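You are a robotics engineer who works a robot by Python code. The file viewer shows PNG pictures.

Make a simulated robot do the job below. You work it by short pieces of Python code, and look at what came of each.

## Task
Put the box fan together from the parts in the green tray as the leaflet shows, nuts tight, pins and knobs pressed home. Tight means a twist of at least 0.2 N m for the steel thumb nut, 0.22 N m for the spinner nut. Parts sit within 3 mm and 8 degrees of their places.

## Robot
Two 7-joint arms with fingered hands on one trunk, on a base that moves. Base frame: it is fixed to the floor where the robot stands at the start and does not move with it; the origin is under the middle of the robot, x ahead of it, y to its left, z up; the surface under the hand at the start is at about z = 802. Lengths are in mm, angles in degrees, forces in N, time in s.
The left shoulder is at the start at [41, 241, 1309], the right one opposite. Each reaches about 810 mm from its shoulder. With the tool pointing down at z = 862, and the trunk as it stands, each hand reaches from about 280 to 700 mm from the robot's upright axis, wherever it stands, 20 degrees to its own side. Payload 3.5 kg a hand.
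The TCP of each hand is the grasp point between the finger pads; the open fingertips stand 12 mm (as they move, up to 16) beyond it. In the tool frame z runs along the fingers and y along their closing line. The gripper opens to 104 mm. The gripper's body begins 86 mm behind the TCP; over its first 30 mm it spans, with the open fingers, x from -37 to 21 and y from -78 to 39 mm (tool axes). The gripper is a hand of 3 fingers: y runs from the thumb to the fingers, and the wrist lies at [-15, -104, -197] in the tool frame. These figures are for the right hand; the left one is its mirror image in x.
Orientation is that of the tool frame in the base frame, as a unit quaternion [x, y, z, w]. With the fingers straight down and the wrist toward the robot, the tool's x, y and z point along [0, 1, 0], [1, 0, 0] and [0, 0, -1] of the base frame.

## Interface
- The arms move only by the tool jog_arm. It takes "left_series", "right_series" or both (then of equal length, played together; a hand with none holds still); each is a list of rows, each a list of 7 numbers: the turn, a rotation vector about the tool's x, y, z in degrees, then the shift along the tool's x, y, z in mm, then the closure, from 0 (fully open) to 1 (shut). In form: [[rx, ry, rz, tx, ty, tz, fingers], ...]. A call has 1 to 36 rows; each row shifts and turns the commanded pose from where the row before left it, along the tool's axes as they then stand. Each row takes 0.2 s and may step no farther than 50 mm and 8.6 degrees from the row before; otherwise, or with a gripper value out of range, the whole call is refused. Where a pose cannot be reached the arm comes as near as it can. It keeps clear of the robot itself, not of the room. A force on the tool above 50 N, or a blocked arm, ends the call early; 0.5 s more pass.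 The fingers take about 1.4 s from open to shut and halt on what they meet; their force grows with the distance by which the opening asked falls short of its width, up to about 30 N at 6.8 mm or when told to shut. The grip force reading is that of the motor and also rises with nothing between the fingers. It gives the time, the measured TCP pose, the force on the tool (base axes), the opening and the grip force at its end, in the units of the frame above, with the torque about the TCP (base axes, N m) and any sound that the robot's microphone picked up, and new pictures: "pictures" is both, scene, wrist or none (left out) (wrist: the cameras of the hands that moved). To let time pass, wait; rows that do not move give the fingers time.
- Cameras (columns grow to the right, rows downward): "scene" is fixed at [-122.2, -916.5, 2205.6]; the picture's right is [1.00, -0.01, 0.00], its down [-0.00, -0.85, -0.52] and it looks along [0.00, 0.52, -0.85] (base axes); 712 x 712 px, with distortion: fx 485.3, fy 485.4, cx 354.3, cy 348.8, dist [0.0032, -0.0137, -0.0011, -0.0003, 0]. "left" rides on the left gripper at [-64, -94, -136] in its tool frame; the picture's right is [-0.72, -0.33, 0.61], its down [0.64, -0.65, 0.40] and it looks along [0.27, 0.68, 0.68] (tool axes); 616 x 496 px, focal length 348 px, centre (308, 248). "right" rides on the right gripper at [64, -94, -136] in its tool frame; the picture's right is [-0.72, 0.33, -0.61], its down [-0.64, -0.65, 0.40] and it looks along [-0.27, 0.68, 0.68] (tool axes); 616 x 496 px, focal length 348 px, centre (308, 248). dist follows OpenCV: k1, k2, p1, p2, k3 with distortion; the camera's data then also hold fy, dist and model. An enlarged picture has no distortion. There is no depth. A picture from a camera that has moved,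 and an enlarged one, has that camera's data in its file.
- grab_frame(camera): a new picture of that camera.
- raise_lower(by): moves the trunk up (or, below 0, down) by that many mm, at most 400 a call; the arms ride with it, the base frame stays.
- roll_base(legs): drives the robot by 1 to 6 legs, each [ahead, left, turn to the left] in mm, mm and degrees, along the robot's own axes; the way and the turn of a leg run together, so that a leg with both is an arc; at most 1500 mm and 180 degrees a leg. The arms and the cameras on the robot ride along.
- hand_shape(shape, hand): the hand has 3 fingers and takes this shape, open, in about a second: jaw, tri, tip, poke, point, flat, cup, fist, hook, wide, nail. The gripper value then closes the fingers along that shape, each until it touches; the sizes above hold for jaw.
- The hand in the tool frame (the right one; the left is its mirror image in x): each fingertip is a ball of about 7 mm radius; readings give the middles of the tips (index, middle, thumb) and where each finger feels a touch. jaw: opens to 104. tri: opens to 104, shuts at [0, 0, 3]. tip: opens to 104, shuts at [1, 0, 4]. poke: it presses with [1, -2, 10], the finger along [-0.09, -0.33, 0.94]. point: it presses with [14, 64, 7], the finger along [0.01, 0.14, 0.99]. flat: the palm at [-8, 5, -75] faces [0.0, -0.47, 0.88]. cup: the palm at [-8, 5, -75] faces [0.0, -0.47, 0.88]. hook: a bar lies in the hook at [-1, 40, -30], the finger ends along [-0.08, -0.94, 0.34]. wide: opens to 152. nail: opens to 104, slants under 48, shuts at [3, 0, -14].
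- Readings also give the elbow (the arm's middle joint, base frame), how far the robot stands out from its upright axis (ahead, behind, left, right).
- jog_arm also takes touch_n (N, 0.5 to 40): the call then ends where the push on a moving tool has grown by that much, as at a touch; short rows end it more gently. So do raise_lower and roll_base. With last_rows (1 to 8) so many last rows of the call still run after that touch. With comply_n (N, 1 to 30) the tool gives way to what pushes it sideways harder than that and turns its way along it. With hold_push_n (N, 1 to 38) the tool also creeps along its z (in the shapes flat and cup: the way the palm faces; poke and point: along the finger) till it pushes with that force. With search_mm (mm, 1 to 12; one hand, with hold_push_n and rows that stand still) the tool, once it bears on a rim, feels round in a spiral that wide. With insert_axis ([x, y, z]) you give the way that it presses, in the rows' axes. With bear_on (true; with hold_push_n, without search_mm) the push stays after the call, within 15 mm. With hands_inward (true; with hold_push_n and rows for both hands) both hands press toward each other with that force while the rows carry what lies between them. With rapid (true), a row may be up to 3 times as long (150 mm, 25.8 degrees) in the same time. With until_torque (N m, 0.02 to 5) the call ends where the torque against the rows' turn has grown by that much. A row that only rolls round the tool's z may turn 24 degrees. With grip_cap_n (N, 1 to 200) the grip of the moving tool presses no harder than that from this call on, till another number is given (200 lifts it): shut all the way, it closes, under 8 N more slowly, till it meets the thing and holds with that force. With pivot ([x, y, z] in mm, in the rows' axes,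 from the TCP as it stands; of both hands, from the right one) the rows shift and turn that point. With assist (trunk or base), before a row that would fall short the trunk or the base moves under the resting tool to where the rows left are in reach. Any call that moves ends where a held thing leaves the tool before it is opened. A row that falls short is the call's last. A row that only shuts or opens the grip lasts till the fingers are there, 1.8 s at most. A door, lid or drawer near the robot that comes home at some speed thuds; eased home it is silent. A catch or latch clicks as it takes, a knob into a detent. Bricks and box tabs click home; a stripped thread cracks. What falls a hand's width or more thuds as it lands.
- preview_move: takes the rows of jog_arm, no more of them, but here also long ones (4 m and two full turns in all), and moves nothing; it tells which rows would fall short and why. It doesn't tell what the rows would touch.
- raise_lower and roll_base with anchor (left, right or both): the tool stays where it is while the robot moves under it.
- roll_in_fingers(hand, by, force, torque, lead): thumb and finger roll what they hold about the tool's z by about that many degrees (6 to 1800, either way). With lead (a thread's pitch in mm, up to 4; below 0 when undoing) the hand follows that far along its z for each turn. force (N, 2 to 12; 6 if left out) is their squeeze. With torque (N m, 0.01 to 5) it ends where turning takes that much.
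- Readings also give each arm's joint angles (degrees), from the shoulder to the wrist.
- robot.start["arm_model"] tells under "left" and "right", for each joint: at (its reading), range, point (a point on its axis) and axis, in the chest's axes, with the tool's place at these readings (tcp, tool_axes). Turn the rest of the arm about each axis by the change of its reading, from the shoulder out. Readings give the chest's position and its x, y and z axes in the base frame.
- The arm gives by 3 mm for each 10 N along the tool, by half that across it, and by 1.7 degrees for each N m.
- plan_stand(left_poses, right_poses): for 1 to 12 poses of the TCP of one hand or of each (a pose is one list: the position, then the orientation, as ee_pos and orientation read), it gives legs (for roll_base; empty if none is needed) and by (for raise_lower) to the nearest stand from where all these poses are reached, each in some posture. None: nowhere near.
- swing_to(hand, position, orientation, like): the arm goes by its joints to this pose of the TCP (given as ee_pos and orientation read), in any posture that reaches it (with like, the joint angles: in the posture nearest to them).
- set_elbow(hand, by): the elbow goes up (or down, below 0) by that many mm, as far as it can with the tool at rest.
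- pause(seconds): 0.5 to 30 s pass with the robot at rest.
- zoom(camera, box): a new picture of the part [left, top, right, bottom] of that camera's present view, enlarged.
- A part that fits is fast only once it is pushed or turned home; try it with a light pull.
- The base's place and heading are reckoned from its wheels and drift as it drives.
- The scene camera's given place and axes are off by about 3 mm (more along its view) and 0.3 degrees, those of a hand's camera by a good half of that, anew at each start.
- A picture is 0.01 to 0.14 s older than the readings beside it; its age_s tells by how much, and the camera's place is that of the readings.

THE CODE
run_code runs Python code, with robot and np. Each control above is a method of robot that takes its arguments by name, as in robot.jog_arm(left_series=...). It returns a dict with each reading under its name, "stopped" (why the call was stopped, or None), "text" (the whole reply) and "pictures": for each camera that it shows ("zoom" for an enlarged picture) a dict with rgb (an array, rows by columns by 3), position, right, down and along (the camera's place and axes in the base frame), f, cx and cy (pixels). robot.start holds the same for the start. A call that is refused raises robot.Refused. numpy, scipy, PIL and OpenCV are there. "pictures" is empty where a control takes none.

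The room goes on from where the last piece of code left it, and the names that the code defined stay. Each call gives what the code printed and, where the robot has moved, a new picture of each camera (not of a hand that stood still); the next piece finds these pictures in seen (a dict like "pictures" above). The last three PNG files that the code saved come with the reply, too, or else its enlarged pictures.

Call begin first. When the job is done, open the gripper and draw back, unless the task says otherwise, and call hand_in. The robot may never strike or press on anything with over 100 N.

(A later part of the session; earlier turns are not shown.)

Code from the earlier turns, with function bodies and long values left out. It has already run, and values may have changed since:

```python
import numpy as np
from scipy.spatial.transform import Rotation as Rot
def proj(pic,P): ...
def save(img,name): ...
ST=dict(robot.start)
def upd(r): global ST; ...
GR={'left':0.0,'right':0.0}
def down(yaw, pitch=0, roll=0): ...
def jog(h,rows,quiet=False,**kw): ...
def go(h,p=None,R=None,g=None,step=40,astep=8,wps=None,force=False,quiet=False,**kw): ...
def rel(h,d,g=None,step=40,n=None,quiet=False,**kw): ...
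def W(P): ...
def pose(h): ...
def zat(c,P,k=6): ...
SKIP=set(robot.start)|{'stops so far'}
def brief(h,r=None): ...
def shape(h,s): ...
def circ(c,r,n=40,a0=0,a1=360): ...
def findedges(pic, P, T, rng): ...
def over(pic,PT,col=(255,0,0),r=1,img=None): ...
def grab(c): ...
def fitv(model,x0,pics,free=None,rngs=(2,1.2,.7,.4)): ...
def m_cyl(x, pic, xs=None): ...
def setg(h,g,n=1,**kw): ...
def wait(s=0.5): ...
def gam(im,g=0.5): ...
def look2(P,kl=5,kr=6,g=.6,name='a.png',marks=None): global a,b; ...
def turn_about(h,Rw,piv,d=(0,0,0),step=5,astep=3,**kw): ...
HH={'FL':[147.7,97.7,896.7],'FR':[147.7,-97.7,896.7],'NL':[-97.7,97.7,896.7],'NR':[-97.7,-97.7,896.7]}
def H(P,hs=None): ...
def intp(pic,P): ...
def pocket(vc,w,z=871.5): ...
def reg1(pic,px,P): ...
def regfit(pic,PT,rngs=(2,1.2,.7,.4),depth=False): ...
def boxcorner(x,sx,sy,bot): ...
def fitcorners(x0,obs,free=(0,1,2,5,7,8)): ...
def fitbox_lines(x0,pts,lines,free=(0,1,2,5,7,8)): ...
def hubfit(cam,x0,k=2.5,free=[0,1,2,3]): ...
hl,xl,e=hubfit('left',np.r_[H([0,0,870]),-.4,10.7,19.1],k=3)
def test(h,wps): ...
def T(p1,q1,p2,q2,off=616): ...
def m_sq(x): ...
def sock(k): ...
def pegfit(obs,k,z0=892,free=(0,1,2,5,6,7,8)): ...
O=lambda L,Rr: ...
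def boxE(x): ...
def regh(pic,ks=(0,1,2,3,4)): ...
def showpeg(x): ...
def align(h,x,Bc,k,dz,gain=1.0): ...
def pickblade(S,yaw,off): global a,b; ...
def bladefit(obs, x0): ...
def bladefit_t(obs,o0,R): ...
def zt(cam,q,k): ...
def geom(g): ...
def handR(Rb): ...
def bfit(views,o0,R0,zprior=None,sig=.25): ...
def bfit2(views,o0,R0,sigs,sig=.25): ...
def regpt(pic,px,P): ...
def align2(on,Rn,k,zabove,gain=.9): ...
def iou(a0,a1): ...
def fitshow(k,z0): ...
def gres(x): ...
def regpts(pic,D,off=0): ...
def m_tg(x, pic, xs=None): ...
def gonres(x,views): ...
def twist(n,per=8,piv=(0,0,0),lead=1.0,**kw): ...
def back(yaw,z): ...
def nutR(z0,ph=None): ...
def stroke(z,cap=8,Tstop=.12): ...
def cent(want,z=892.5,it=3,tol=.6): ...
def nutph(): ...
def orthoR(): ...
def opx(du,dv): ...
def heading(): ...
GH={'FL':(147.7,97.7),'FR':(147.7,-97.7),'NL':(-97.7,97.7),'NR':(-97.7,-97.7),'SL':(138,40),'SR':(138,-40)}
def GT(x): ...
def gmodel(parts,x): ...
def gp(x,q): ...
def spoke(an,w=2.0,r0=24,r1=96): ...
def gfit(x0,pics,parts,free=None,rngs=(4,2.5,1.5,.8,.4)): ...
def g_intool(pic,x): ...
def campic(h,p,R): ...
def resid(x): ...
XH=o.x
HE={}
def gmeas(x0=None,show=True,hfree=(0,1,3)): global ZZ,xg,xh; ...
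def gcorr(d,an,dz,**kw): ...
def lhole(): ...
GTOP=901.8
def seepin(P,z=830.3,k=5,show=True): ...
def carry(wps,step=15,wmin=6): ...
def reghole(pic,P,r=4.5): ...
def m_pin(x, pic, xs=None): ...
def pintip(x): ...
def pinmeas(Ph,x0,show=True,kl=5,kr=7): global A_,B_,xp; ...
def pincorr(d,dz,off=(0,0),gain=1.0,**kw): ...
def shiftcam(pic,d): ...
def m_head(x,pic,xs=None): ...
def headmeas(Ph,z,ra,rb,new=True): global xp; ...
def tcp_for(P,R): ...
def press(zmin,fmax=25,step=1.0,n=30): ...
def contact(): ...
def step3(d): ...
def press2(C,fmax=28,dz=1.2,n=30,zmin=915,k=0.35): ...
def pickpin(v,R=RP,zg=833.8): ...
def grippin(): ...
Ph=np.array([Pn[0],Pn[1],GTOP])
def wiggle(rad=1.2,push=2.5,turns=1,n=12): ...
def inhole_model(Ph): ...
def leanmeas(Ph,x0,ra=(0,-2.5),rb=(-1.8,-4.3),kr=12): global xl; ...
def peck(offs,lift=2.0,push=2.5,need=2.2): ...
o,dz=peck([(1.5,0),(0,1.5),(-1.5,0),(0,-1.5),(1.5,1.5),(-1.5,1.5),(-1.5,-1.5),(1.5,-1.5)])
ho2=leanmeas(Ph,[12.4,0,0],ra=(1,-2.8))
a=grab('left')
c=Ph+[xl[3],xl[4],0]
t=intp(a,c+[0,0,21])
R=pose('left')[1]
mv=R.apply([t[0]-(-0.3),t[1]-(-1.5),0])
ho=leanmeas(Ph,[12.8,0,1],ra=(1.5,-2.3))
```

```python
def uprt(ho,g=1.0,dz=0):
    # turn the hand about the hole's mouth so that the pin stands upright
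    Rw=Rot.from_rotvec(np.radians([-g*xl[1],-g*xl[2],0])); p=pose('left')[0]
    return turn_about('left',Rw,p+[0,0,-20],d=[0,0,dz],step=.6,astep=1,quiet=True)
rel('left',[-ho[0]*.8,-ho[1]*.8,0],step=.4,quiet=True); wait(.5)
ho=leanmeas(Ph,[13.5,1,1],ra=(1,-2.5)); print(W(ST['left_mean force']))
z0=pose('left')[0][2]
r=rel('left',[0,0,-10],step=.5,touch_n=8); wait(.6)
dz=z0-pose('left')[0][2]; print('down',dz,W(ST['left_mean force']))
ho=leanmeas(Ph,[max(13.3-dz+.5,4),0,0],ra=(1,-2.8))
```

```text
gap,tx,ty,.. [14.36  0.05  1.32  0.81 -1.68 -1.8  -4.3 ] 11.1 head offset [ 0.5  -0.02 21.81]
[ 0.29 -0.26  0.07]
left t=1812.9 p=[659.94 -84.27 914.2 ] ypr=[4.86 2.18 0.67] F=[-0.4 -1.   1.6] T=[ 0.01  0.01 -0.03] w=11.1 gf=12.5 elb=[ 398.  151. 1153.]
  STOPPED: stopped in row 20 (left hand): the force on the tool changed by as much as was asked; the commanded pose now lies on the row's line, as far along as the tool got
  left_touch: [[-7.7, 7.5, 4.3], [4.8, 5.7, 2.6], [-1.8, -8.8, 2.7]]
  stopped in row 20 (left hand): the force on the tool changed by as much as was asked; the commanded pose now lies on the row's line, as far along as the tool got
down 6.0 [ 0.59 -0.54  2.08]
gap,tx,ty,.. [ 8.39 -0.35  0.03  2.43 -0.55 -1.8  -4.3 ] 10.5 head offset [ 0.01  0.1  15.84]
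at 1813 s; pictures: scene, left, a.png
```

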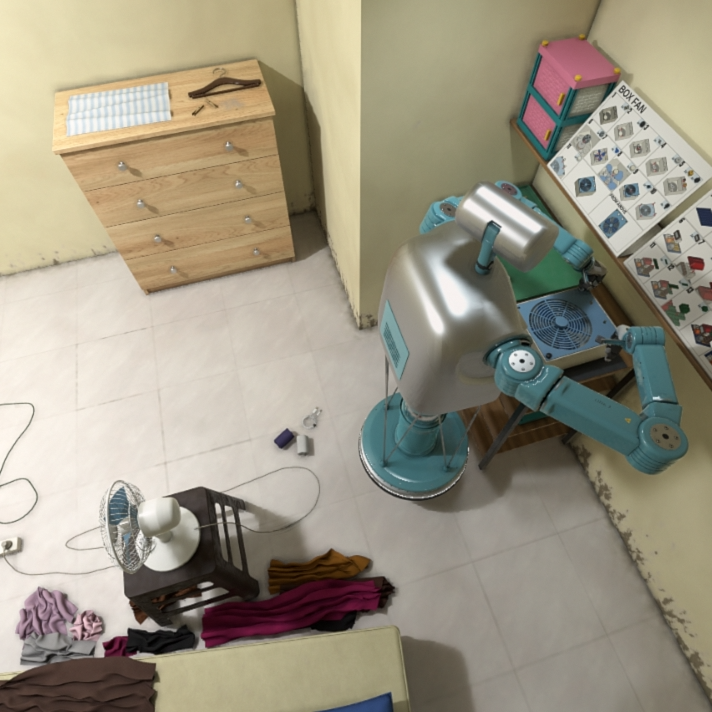

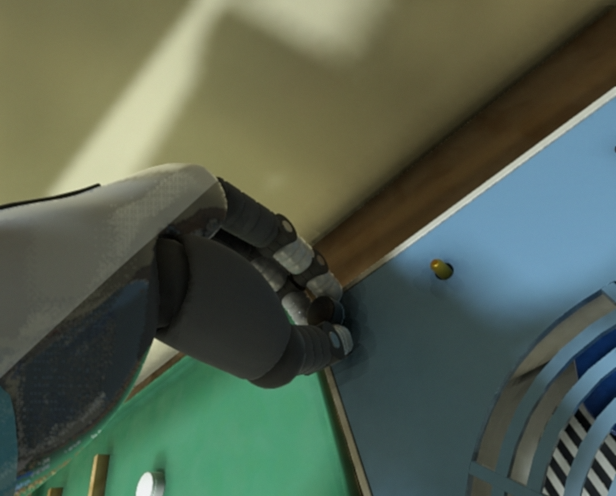

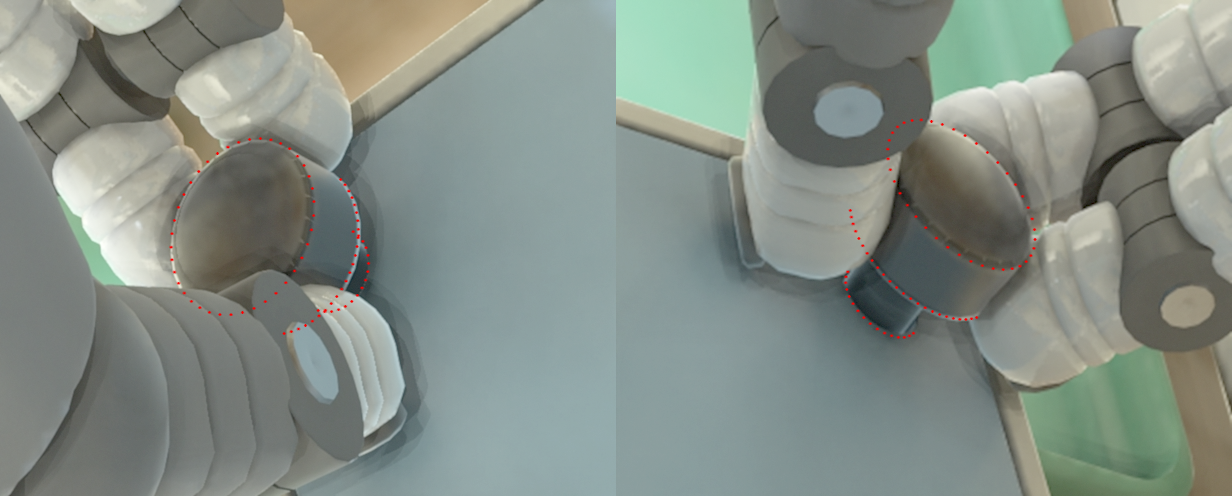

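```python
pg=pose('left')[0]; print(pg)
setg('left',0.72); 
r=rel('left',[0,0,20],step=3,touch_n=3,quiet=True)
go('left',[pg[0]-25,pg[1],942],down(5,6),step=10)
shape('left','poke'); setg('left',1.0,n=2,grip_cap_n=200); wait(.5)
def seehead(Ph,z,rng=(3,2,1.2,.7,.4),cam='left',k=5):
    pic=zat(cam,[Ph[0],Ph[1],z-3],k); best=None
    for dx,dy in((0,0),(2,-2),(-2,-2),(0,-4)):
        x,e=fitv(m_cyl,[Ph[0]+dx,Ph[1]+dy,z,9.03,7.45],[pic],[0,1],rng)
        if best is None or e<best[1]: best=(x,e)
    return best[0],best[1],pic
x,e,pic=seehead(Ph,915.5); print(x,e)
ho=leanmeas(Ph,[6.5,0,0],ra=(1.5,-2))
```

```text
[660.17 -84.54 914.6 ]
w 31.0 gf 0.1 tips [[-9.1, 20.9, 4.2], [8.5, 21.0, 4.1], [0.0, -26.2, 2.1]] {'left_mean force': [0.53, -0.37, 2.16], 'left_touch': [None, None, [-4.8, -29.8, 12.7]], 'right_mean force': [0.09, 0.07, 0.07]}
near (26, 'flange', 'shelf', 0)
left t=1817.6 p=[634.73 -85.47 942.3 ] ypr=[ 5.38  6.01 -0.06] F=[-1.1 -0.2  0.3] T=[0.03 0.   0.  ] w=29.2 gf=0.0 elb=[ 392.  172. 1155.]
left t=1819.2 p=[634.81 -85.18 942.7 ] ypr=[ 5.39  5.92 -0.13] F=[ 0.9 -0.1  0.3] T=[ 0.01 -0.01  0.01] w=0.0 gf=0.1 elb=[ 392.  171. 1162.]
[[-0.6, 12.4, 6.2], [9.1, -3.0, -45.1], [-34.8, 39.5, -30.3]]
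w 0.0 gf 0.0 tips [[-0.3, 13.3, 5.5], [8.7, -4.0, -47.1], [-34.8, 39.5, -30.3]] {'left_mean force': [-0.28, -0.1, 0.06], 'right_mean force': [-0.04, 0.12, 0.14]}
[664.3  -84.27 915.5    9.03   7.45] 0.05277686681037565
gap,tx,ty,.. [ 8.65 -2.23  1.02  3.27 -1.82 -1.8  -4.3 ] 12.8 head offset [ 0.29  0.63 16.09]
at 1821 s; pictures: scene, left, a.png
```

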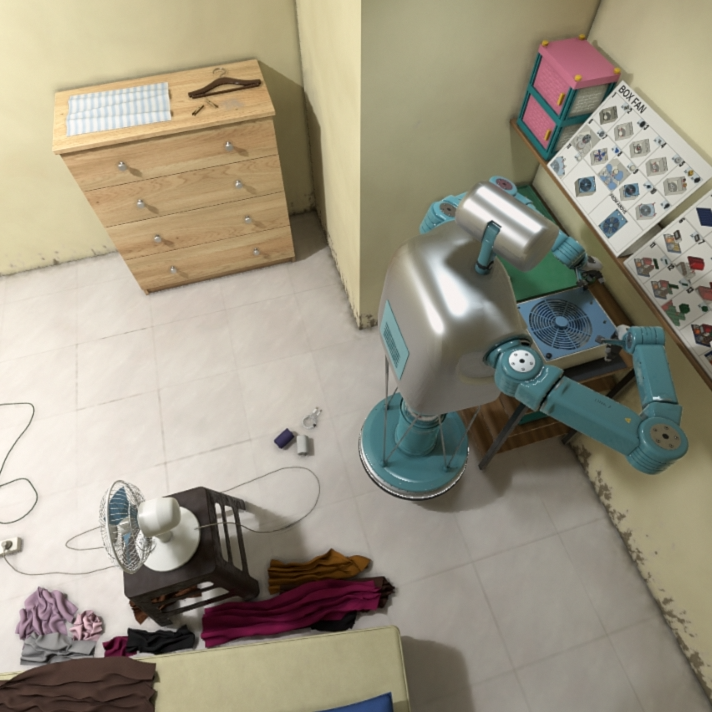

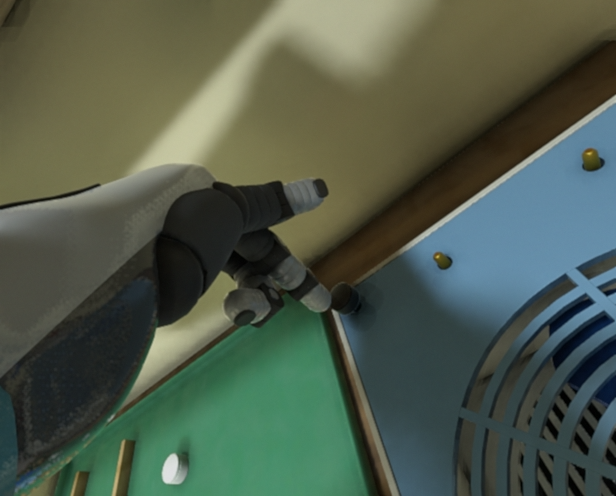

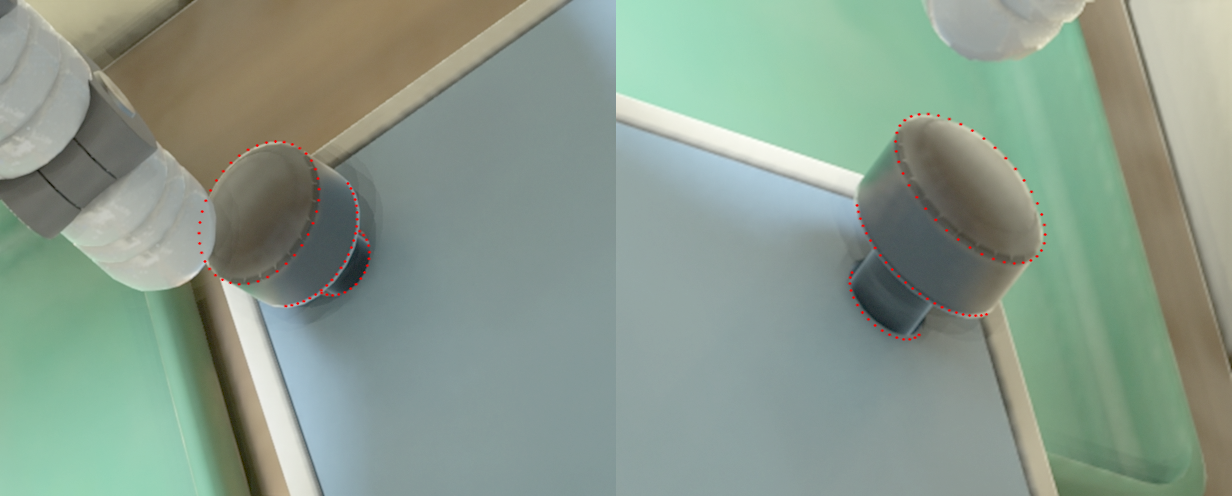

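```python
go('left',[600,-85,950],down(5,6),step=12,quiet=True)
shape('left','jaw'); wait(.5); setg('left',0.5); shape('left','poke'); setg('left',1.0,n=2); wait(1); print(ST['left_fingertips'])
```

```text
left t=1822.6 p=[599.97 -84.44 950.4 ] ypr=[4.78 6.1  0.45] F=[-0.5 -0.9 -0.3] T=[-0.02 -0.    0.02] w=42.4 gf=0.1 elb=[ 384.  183. 1161.]
[[1.6, 52.2, 3.5], [11.8, 55.1, 3.6], [-18.7, 45.9, -36.8]]
w 22.3 gf 0.1 tips [[1.2, 35.7, 3.0], [11.4, 33.6, 3.9], [-14.0, 44.6, -39.7]] {'left_mean force': [0.12, 0.13, -0.06], 'right_mean force': [-0.09, 0.04, 0.01]}
left t=1830.3 p=[599.84 -84.51 950.4 ] ypr=[4.79 6.07 0.29] F=[-1.2  0.4 -0.6] T=[-0.02  0.01 -0.01] w=0.0 gf=0.0 elb=[ 382.  184. 1162.]
[[-2.1, 7.0, 4.4], [9.0, -4.3, -45.2], [-10.0, 0.8, -38.8]]
w 0.0 gf 0.0 tips [[-2.0, 1.1, 3.3], [8.9, -4.5, -47.4], [-5.7, -2.6, -40.6]] {'left_mean force': [-0.16, -0.29, -0.27], 'right_mean force': [0.08, -0.08, 0.1]}
[[-2.0, 1.1, 3.3], [8.9, -4.5, -47.4], [-5.7, -2.6, -40.6]]
at 1832 s; pictures: scene, left
```

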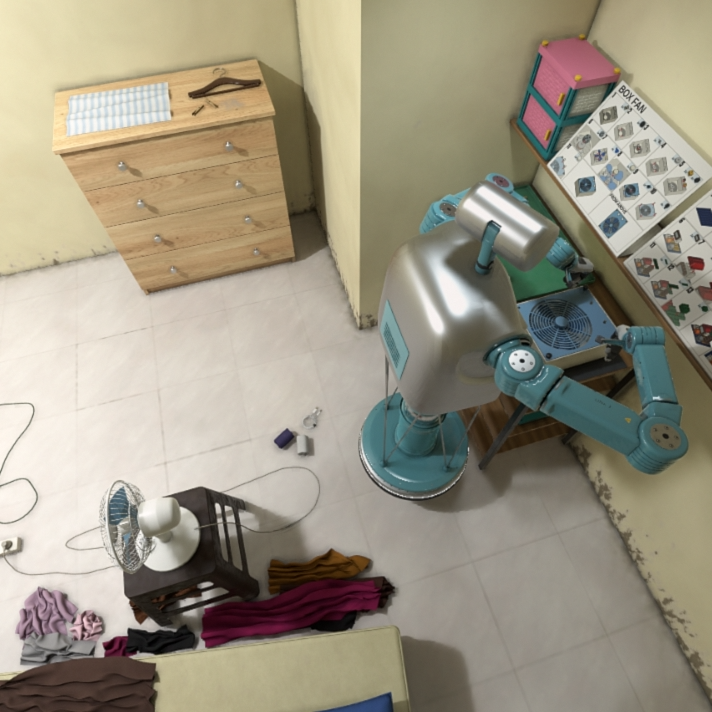

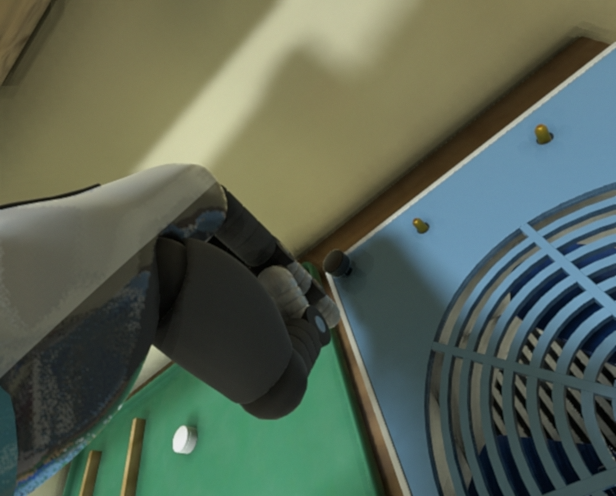

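```python
def poke_over(CP,R,ztop,back=2.5):
    hd=R.apply([0,1,0]); hd[2]=0; hd/=np.linalg.norm(hd)
    P=np.array([CP[0],CP[1],ztop+8+6])-back*hd
    return P-R.apply([-2,0.5,3])
def press3(C,fmax=22,dz=1.2,n=30,zmin=915,k=0.35,after=18):
    lat=np.zeros(2); snapped=False
    for i in range(n):
        r=step3([lat[0],lat[1],-dz])
        p,R=pose('left'); F=W(ST['left_mean force']); c=contact() if 'left_touch' in r else None
        ex={k_:v for k_,v in r.items() if k_ not in SKIP and 'joints allow' not in k_ and 'mean force' not in k_ and k_!='left_touch'}
        print(f"p {p.round(1)} F {F.round(1)} c-C {None if c is None else (c-[C[0],C[1],0]).round(1)} tip {ST['left_fingertips'][0]}",ex if ex else '')
        lat=np.clip(k*F[:2],-1,1); snapped|=('heard' in r)
        if r['stopped'] or F[2]>fmax or p[2]<zmin or np.hypot(*F[:2])>6 or (snapped and F[2]>after): break
    return snapped
CP=np.array([660,-85.3]); RK=down(5,6)
T0=poke_over(CP,RK,919)
go('left',wps=[(T0+[-15,0,4],RK),(T0,RK)],step=10)
r=rel('left',[0,0,-14],step=1,touch_n=2); print(contact())
look2(Ph+[0,-1,14],4,9)
```

```text
near (30, 'flange', 'shelf', 6)
left t=1833.7 p=[656.78 -84.4  934.7 ] ypr=[ 4.97  5.82 -0.17] F=[ 0.2 -0.1 -0.1] T=[-0.03 -0.04 -0.03] w=0.0 gf=0.0 elb=[ 392.  159. 1156.]
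left t=1835.8 p=[657.6 -83.7 928.1] ypr=[ 4.97  5.82 -0.17] F=[-0.3  0.7 -0.2] T=[0.01 0.02 0.  ] w=0.0 gf=0.0 elb=[ 392.  158. 1151.]
  STOPPED: stopped in row 8 (left hand): the force on the tool changed by as much as was asked; the commanded pose now lies on the row's line, as far along as the tool got
  stopped in row 8 (left hand): the force on the tool changed by as much as was asked; the commanded pose now lies on the row's line, as far along as the tool got
None
at 1836 s; pictures: scene, left, a.png
```

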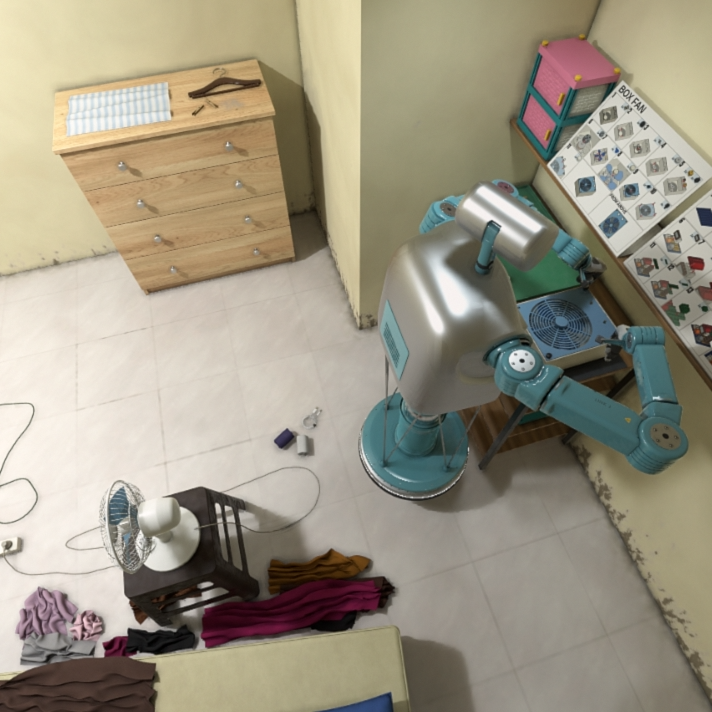

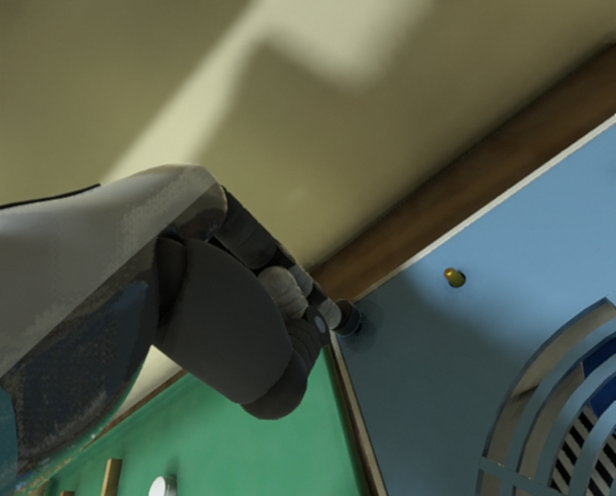

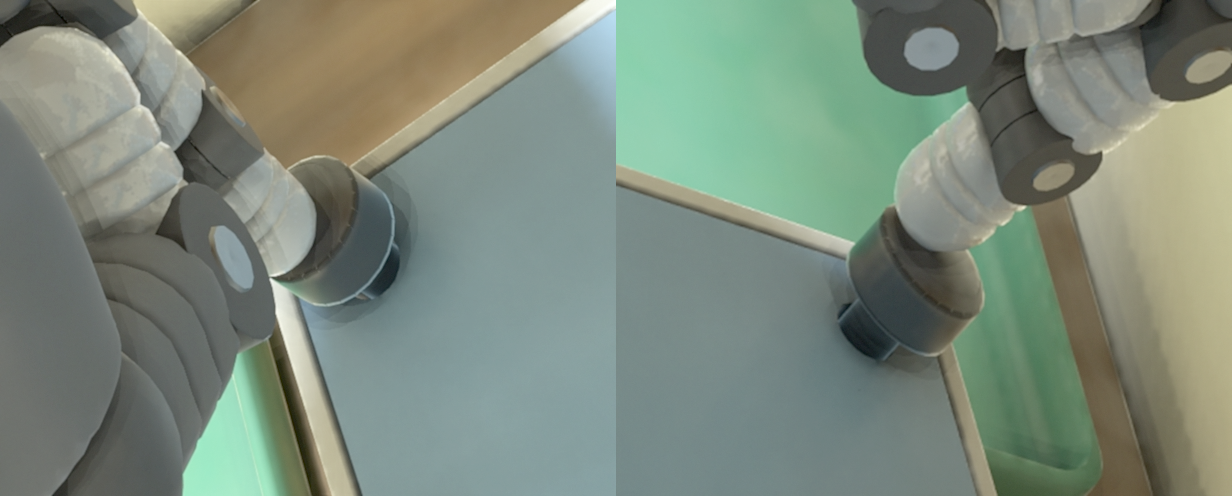

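```python
rel('left',[0.8,0,0],step=.8,quiet=True)
s=press3(CP); print('snap',s)
look2(Ph+[0,-1,8],4,9)
```

```text
p [658.8 -83.8 929.5] F [-0.4  0.2  0.6] c-C [  4.   -3.4 918.5] tip [-2.1, 0.6, 2.3] 
p [658.1 -85.2 928.9] F [-0.2 -0.1  2.3] c-C [  2.5  -4.7 918.5] tip [-2.1, 0.6, 2.3] 
p [658.5 -84.8 927.7] F [ 0.1 -0.   4.6] c-C [  3.9  -3.5 918. ] tip [-3.3, -1.0, 2.0] 
p [658.7 -85.  927.5] F [-0.1  0.1  4.7] c-C [  3.2  -4.2 918.3] tip [-2.1, -1.0, 1.8] 
p [659.7 -84.6 927.7] F [-1.1  0.3  7.9] c-C [  6.5  -3.2 917.6] tip [-1.6, 1.5, 2.5] 
p [659.8 -84.4 927.5] F [-0.4 -0.8  8.5] c-C [  5.1  -3.7 917.3] tip [-2.3, 1.9, 3.5] 
p [659.8 -84.5 926.4] F [2.2 0.2 8.4] c-C [  0.5  -5.5 916.4] tip [-3.4, -2.6, 0.8] 
p [654.4 -86.6 921.2] F [-4.9 -0.9  3.2] c-C [ -6.9  -4.7 915.9] tip [-3.1, -7.3, -0.4] 
p [653.2 -87.2 921.2] F [-8.7 -1.9  7.1] c-C [ -6.7  -5.4 914.7] tip [-3.0, -4.4, 1.0] 
snap False
at 1845 s; pictures: scene, left, a.png
```

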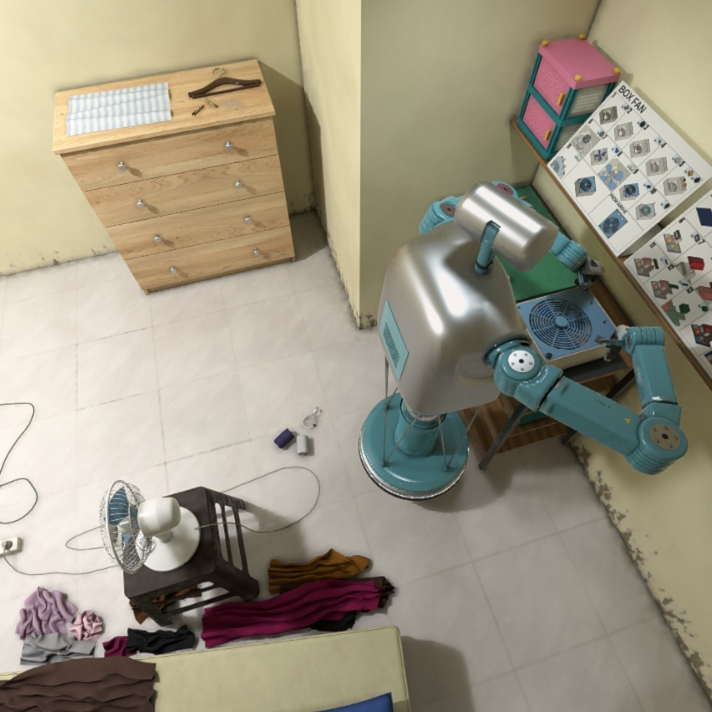

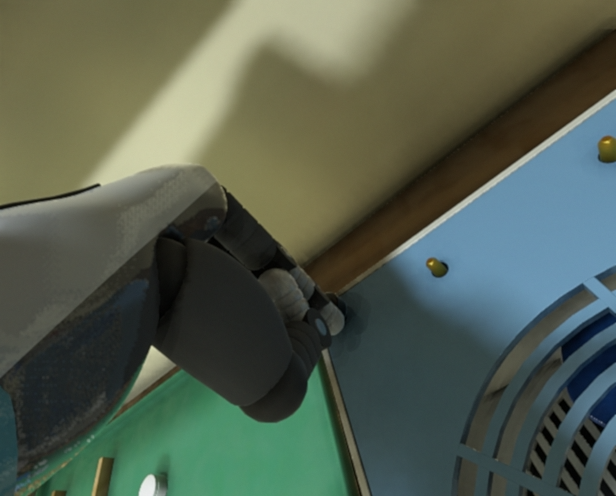

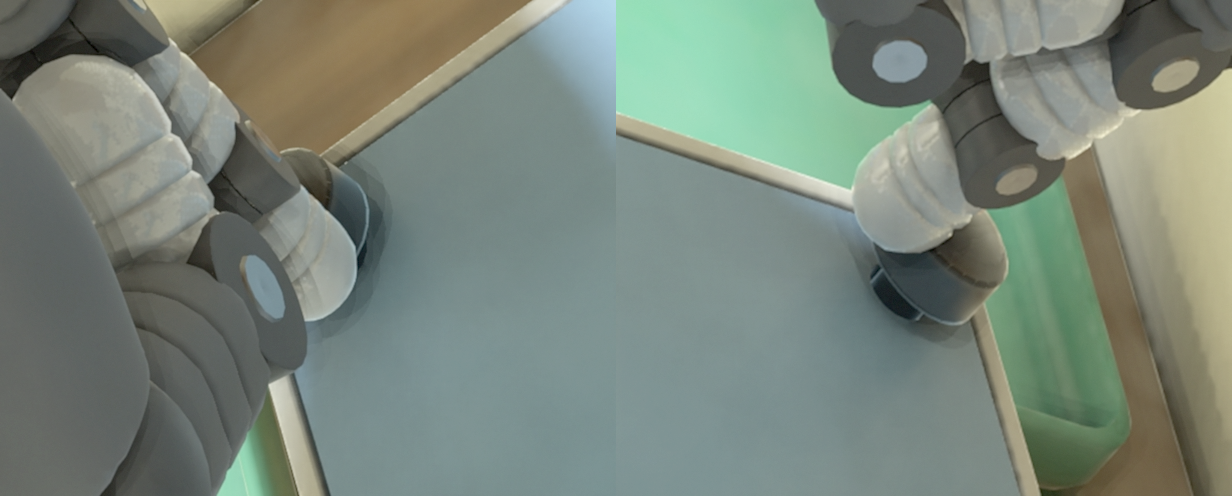

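```python
r=rel('left',[-1,0,18],step=3); rel('left',[-30,0,8],step=10,quiet=True); wait(.6)
print(ST['left_fingertips'])
XH0=XH.copy()
R1=grab('right')
ZZ=[zat('right',gp(XH,q),k) for q,k in (([-85,-85,0],3.5),([110,-70,0],3.5),([135,65,0],3.5),([-85,40,0],3.5),([20,-90,0],3.5))]
parts=[HE['near_o'],HE['right_o'],HE['left_o']]
xh,e=gfit(XH,ZZ,parts,(0,1,3),rngs=(5,3,1.5,1,.6,.4)); print(xh-XH)
ims=[over(z,gmodel(parts,xh),col=(255,0,0),img=gam(z['rgb'],.8)) for z in ZZ[:4]]
save(np.vstack([np.hstack(ims[:2]),np.hstack(ims[2:])]),'a.png')
```

```text
left t=1846.8 p=[656.26 -83.32 937.  ] ypr=[ 4.98  5.89 -0.27] F=[ 0.7 -0.4  0.1] T=[ 0.   -0.03  0.  ] w=0.0 gf=0.1 elb=[ 394.  160. 1153.]
[[-1.8, 0.5, 2.9], [8.9, -4.5, -47.4], [-6.1, -3.5, -41.0]]
[ 2.26  4.9   0.   -0.98  0.    0.  ]
at 1849 s; pictures: scene, left, a.png
```

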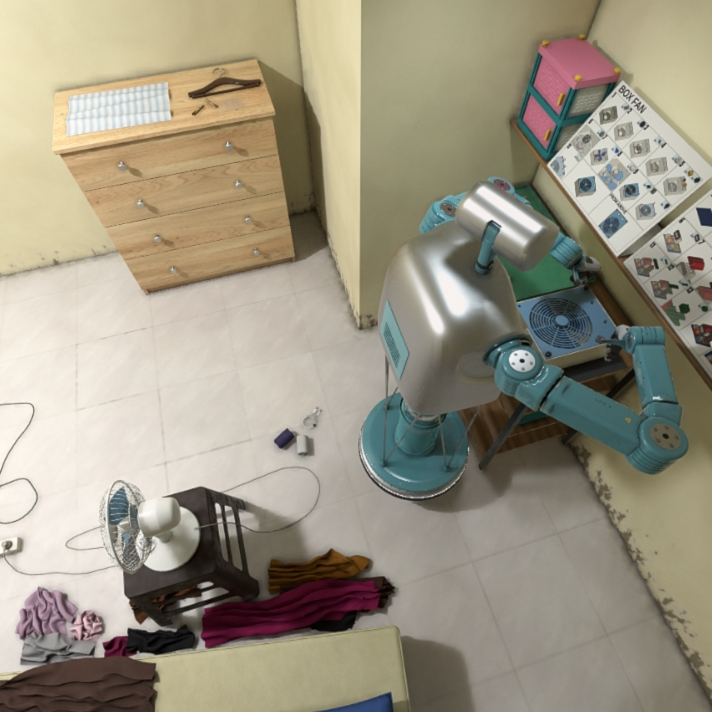

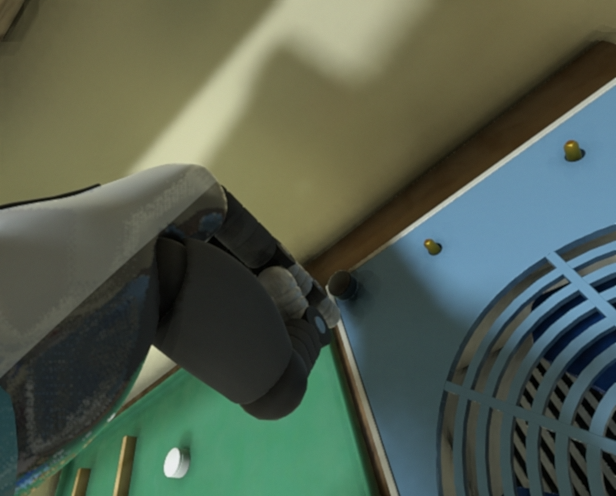

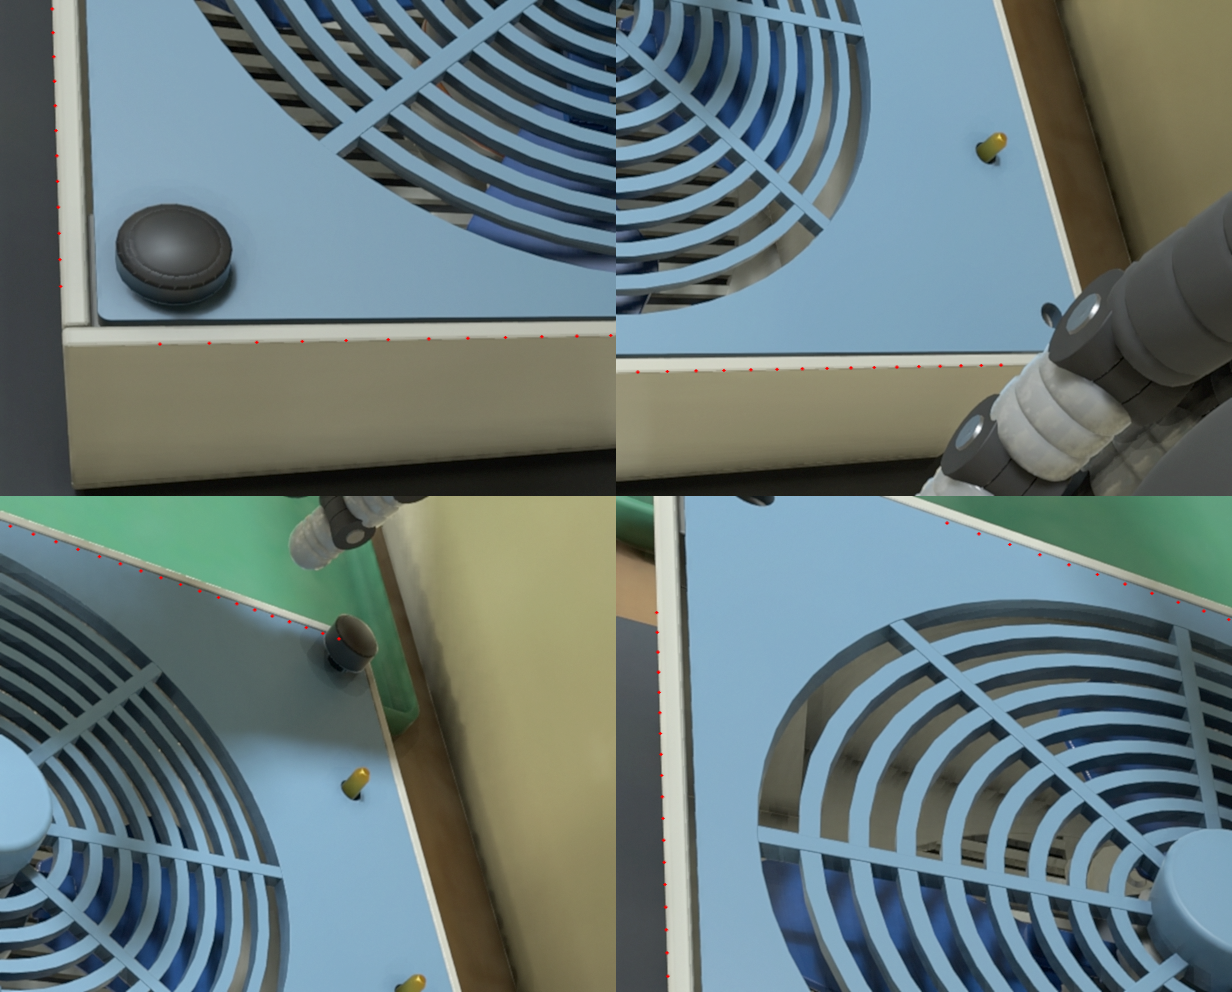

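```python
def hfit(cam,x0,show=True):
    if cam=='right': qs=(([-85,-85,0],3.5),([110,-70,0],3.5),([135,65,0],3.5),([-85,60,0],3.5))
    else: qs=(([135,40,0],3),([80,0,0],2.5),([135,-40,0],3),([20,40,0],2.5))
    Z=[zat(cam,gp(x0,q),k) for q,k in qs]
    parts=[circ([0,0,0],99.1,72)]+[circ([*GH[k],0],4.05,12,120,300) for k in('SR','SL')]+[spoke(an) for an in range(0,360,45)]
    best=None
    for dx in(-3,0,3):
        for dy in(-3,0,3):
            x,e=gfit(np.array(x0)+[dx,dy,0,0,0,0],Z,parts,(0,1,3),rngs=(2,1.2,.7,.4))
            P,T_=gmodel(parts,x); sc=0
            for z in Z:
                E=findedges(z,P,T_,.4); sc+=np.sum(np.clip(E[2],0,8)*(np.abs(np.sum((proj(z,P)-E[0])*E[1],1)/E[3])<.3))
            if best is None or sc>best[0]: best=(sc,x)
    x=best[1]; print(cam,x.round(2),round(best[0]))
    if show:
        ims=[over(z,gmodel(parts,x),img=gam(z['rgb'],.8)) for z in Z]
        save(np.vstack([np.hstack(ims[:2]),np.hstack(ims[2:])]),'a.png' if cam=='right' else 'b.png')
    return x
xr=hfit('right',[XH[0]+2,XH[1]+4,GTOP,0,0,0]); xlft=hfit('left',[XH[0]+4,XH[1]+6,GTOP,0,0,0]); brief('right')
```

```text
right [ 509.21 -181.86  901.8    -0.25    0.      0.  ] 841
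left [ 516.65 -182.35  901.8    -0.64    0.      0.  ] 586
right t=1848.7 p=[ 504.2  -385.41 1030.7 ] ypr=[44.77 -4.89 -0.33] F=[-0.4  0.1 -0.3] T=[ 0.01 -0.   -0.02] w=10.0 gf=0.0 elb=[ 304. -693. 1260.]
at 1849 s; pictures: a.png, b.png
```

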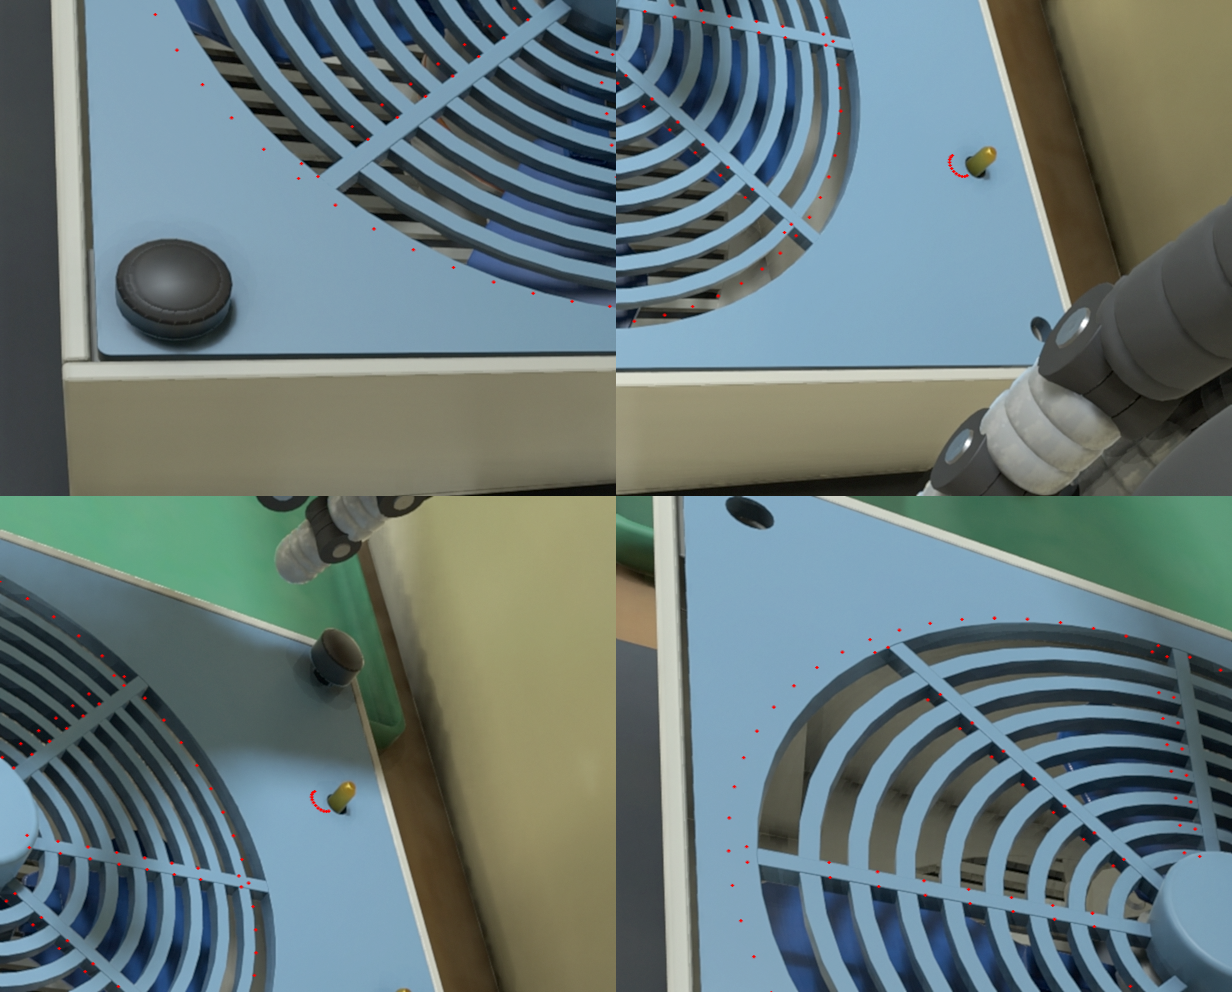

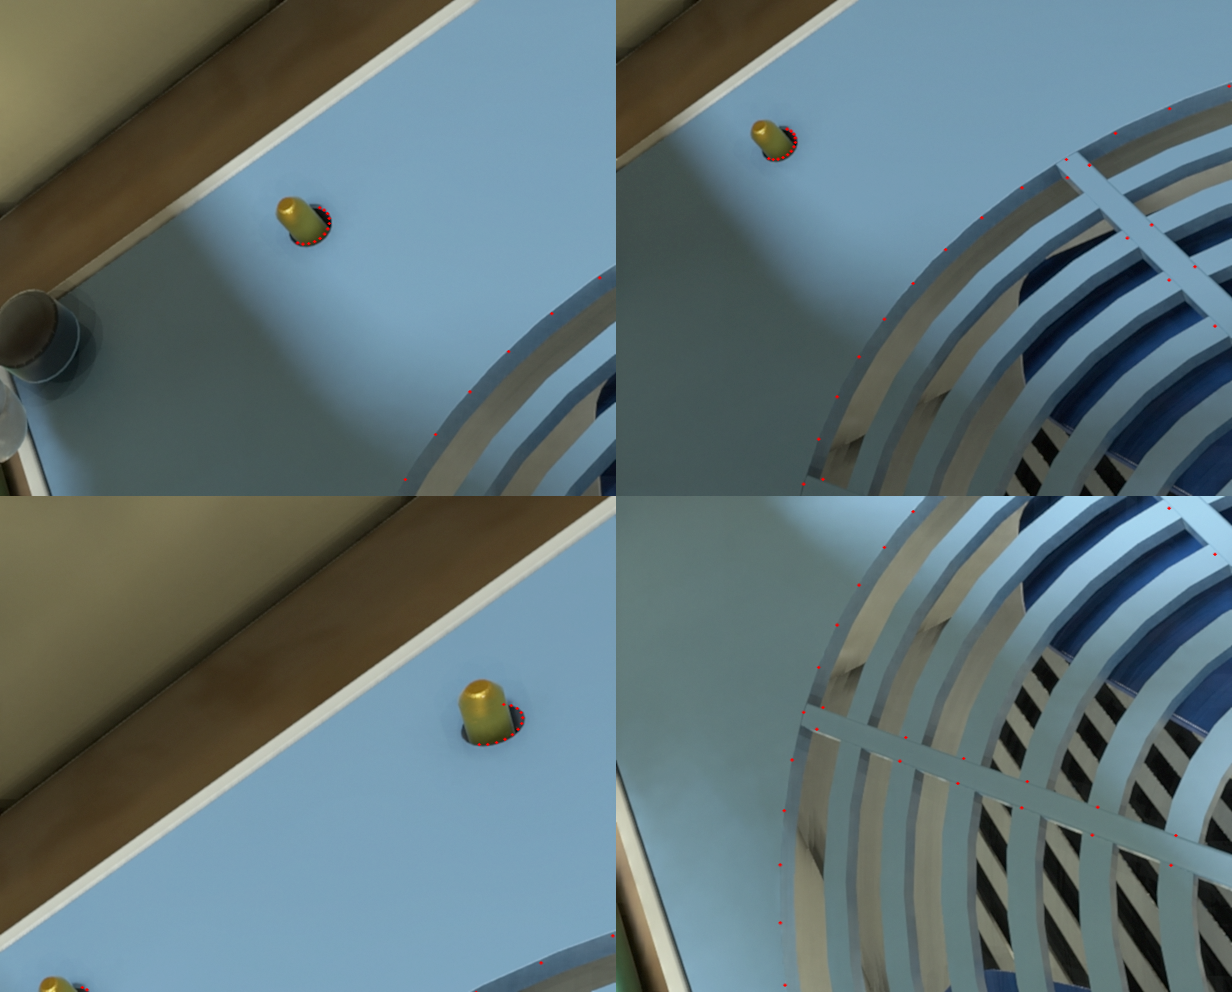

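```python
xr=hfit('right',[515,-183,GTOP,-0.4,0,0])
go('left',[590,-85,955],down(5,4),step=12,quiet=True)
setg('left',0.0); shape('left','tri'); print(ST['left_grip_width'])
setg('left',1.0,n=2,grip_cap_n=20); wait(1); print(ST['left_fingertips'],ST['left_grip_force'])
```

```text
right [ 519.29 -186.    901.8    -0.32    0.      0.  ] 781
w 0.0 gf 0.1 tips [[-1.8, 0.5, 2.9], [8.9, -4.5, -47.4], [-6.1, -3.5, -41.0]] {'left_mean force': [0.06, -0.04, 0.07], 'right_mean force': [0.02, -0.04, 0.01]}
left t=1855.9 p=[587.33 -84.25 953.4 ] ypr=[4.87 4.13 0.06] F=[ 0.3 -0.5  0.6] T=[ 0.01 -0.01 -0.03] w=93.7 gf=0.0 elb=[ 380.  188. 1159.]
[[-7.9, 51.6, 5.4], [9.1, 52.0, 3.9], [-0.5, -54.3, 2.8]]
93.7
w 0.0 gf 20.4 tips [[-7.7, 4.0, 4.5], [12.0, -1.5, 1.4], [0.5, -0.3, 0.8]] {'left_mean force': [0.12, -0.02, 0.09], 'right_mean force': [0.04, 0.06, -0.02]}
[[-8.7, 3.4, 4.5], [12.0, -1.5, 1.4], [0.4, 1.0, 0.1]] 20.0
at 1861 s; pictures: scene, left, a.png
```

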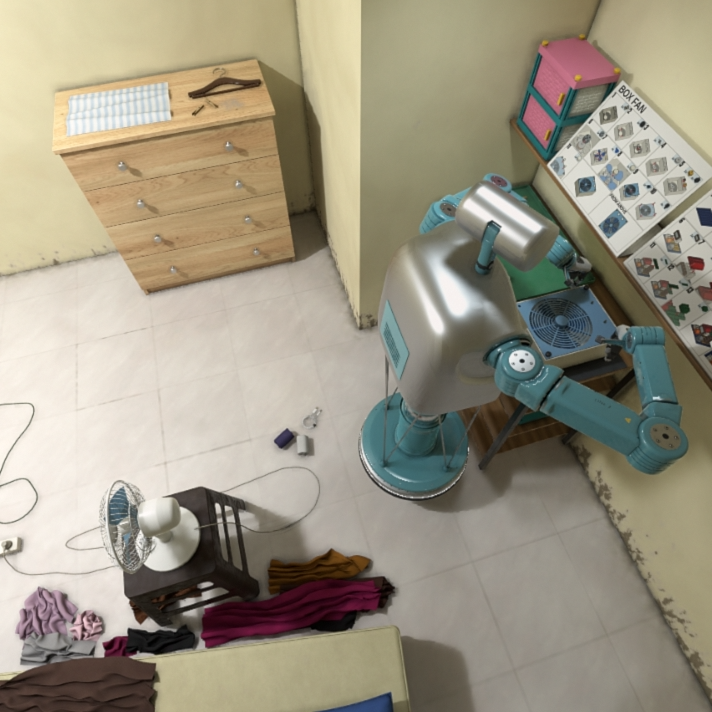

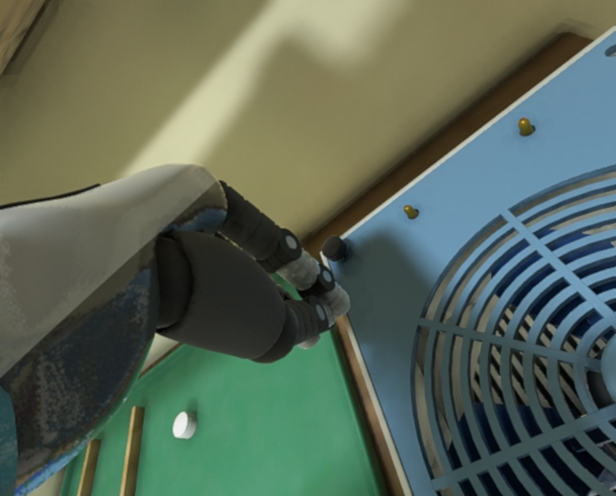

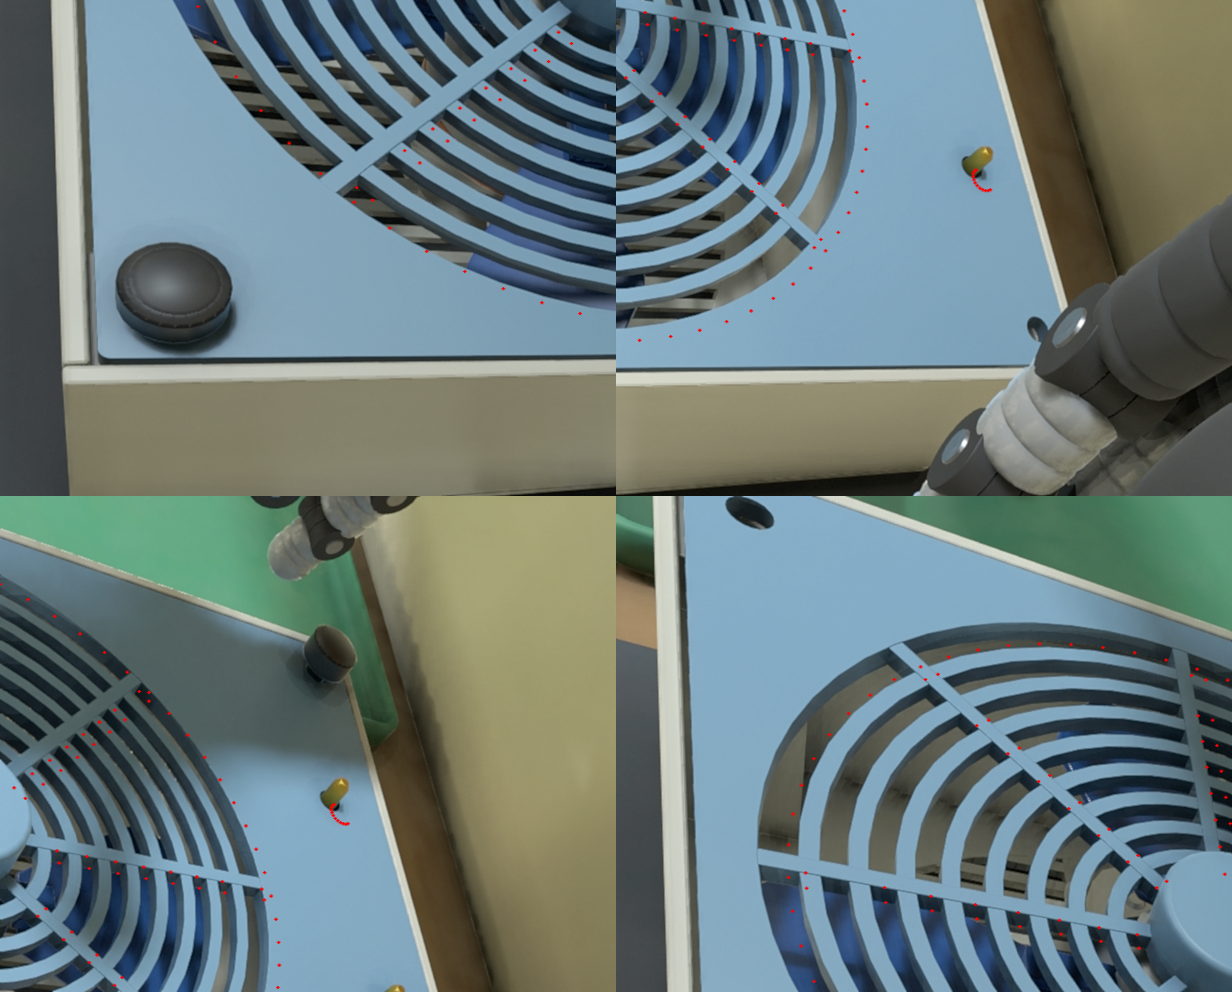

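```python
HS=np.array([515.4,-180.4,-0.5]); Pn=H(HH['FL']); Ph=np.array([Pn[0],Pn[1],GTOP]); print(Ph)
setg('left',0.66,grip_cap_n=6)
RP3=down(5,3)
go('left',wps=[([640,-85,940],RP3),([Ph[0]+1.5,Ph[1]-1.5,934],RP3)],step=10); wait(.6)
def leanmeas2(Ph,x0,ra=(1.5,-2),rb=(-1.8,-4),kr=12,free=(0,1,2,3,4,5,6)):
    global xl,la,lb
    a=zat('left',Ph+[*ra,8],5); b=zat('right',Ph+[*rb,8],kr); a['cam_']='left'; b['cam_']='right'; la,lb=a,b
    m,top=inhole_model(Ph)
    def score(x,zs):
        sc=0
        for z in zs:
            P,T_=m(x,z); E=findedges(z,P,T_,.35); sc+=np.mean(np.clip(E[2],0,8)*(np.abs(np.sum((proj(z,P)-E[0])*E[1],1)/E[3])<.2))
        return sc
    x=np.array([*x0,*ra,*rb],float)
    for z,ix in((a,[3,4]),(b,[5,6])):
        best=None
        for dx in(-3,-1.5,0,1.5,3):
            for dy in(-3,-1.5,0,1.5,3):
                y=x.copy(); y[ix]+=[dx,dy]; y,e=fitv(m,y,[z],ix,(1.5,1,.6)); s=score(y,[z])
                if best is None or s>best[0]: best=(s,y)
        x=best[1]
    best=None
    for g in(-1.5,0,1.5):
        y=x.copy(); y[0]+=g
        for z,ix in((a,[3,4]),(b,[5,6])):
            dv=Ph+[0,0,15]-z['position']; y[ix]+=g*dv[:2]/dv[2]*1.0
        y,e=fitv(m,y,[a,b],list(free),(1.5,1,.6,.4)); s=score(y,[a,b])
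        if best is None or s>best[0]: best=(s,y)
    xl=best[1]; print('gap,tx,ty,..',xl.round(2),round(best[0],1),'head offset',(top(xl)[0]-Ph).round(2))
    c=top(xl)[0]+[xl[3],xl[4],0]; t=intp(a,c); print('head in tool',t.round(2))
    save(np.hstack([over(z,m(xl,z),img=gam(z['rgb'],.5),r=.8) for z in(a,b)]),'a.png'); return top(xl)[0]-Ph,t
ho,t=leanmeas2(Ph,[7,0,0])
```

```text
[663.95 -83.99 901.8 ]
w 35.2 gf 0.0 tips [[-9.3, 24.7, 4.4], [8.6, 24.9, 4.3], [-0.2, -26.4, 2.8]] {'left_mean force': [0.15, 0.09, 0.04], 'right_mean force': [0.02, -0.18, 0.04]}
near (16, 'flange', 'shelf', 8)
left t=1864.6 p=[667.37 -84.11 934.6 ] ypr=[5.35 2.89 0.03] F=[ 0.2 -0.1 -1.5] T=[ 0.02 -0.02  0.02] w=34.9 gf=0.1 elb=[ 396.  151. 1156.]
gap,tx,ty,.. [ 6.51 -0.87  1.14 -0.1  -3.03 -1.35 -1.66] 12.0 head offset [ 0.28  0.21 13.95]
head in tool [-0.32 -3.96 20.12]
at 1865 s; pictures: scene, left, a.png
```

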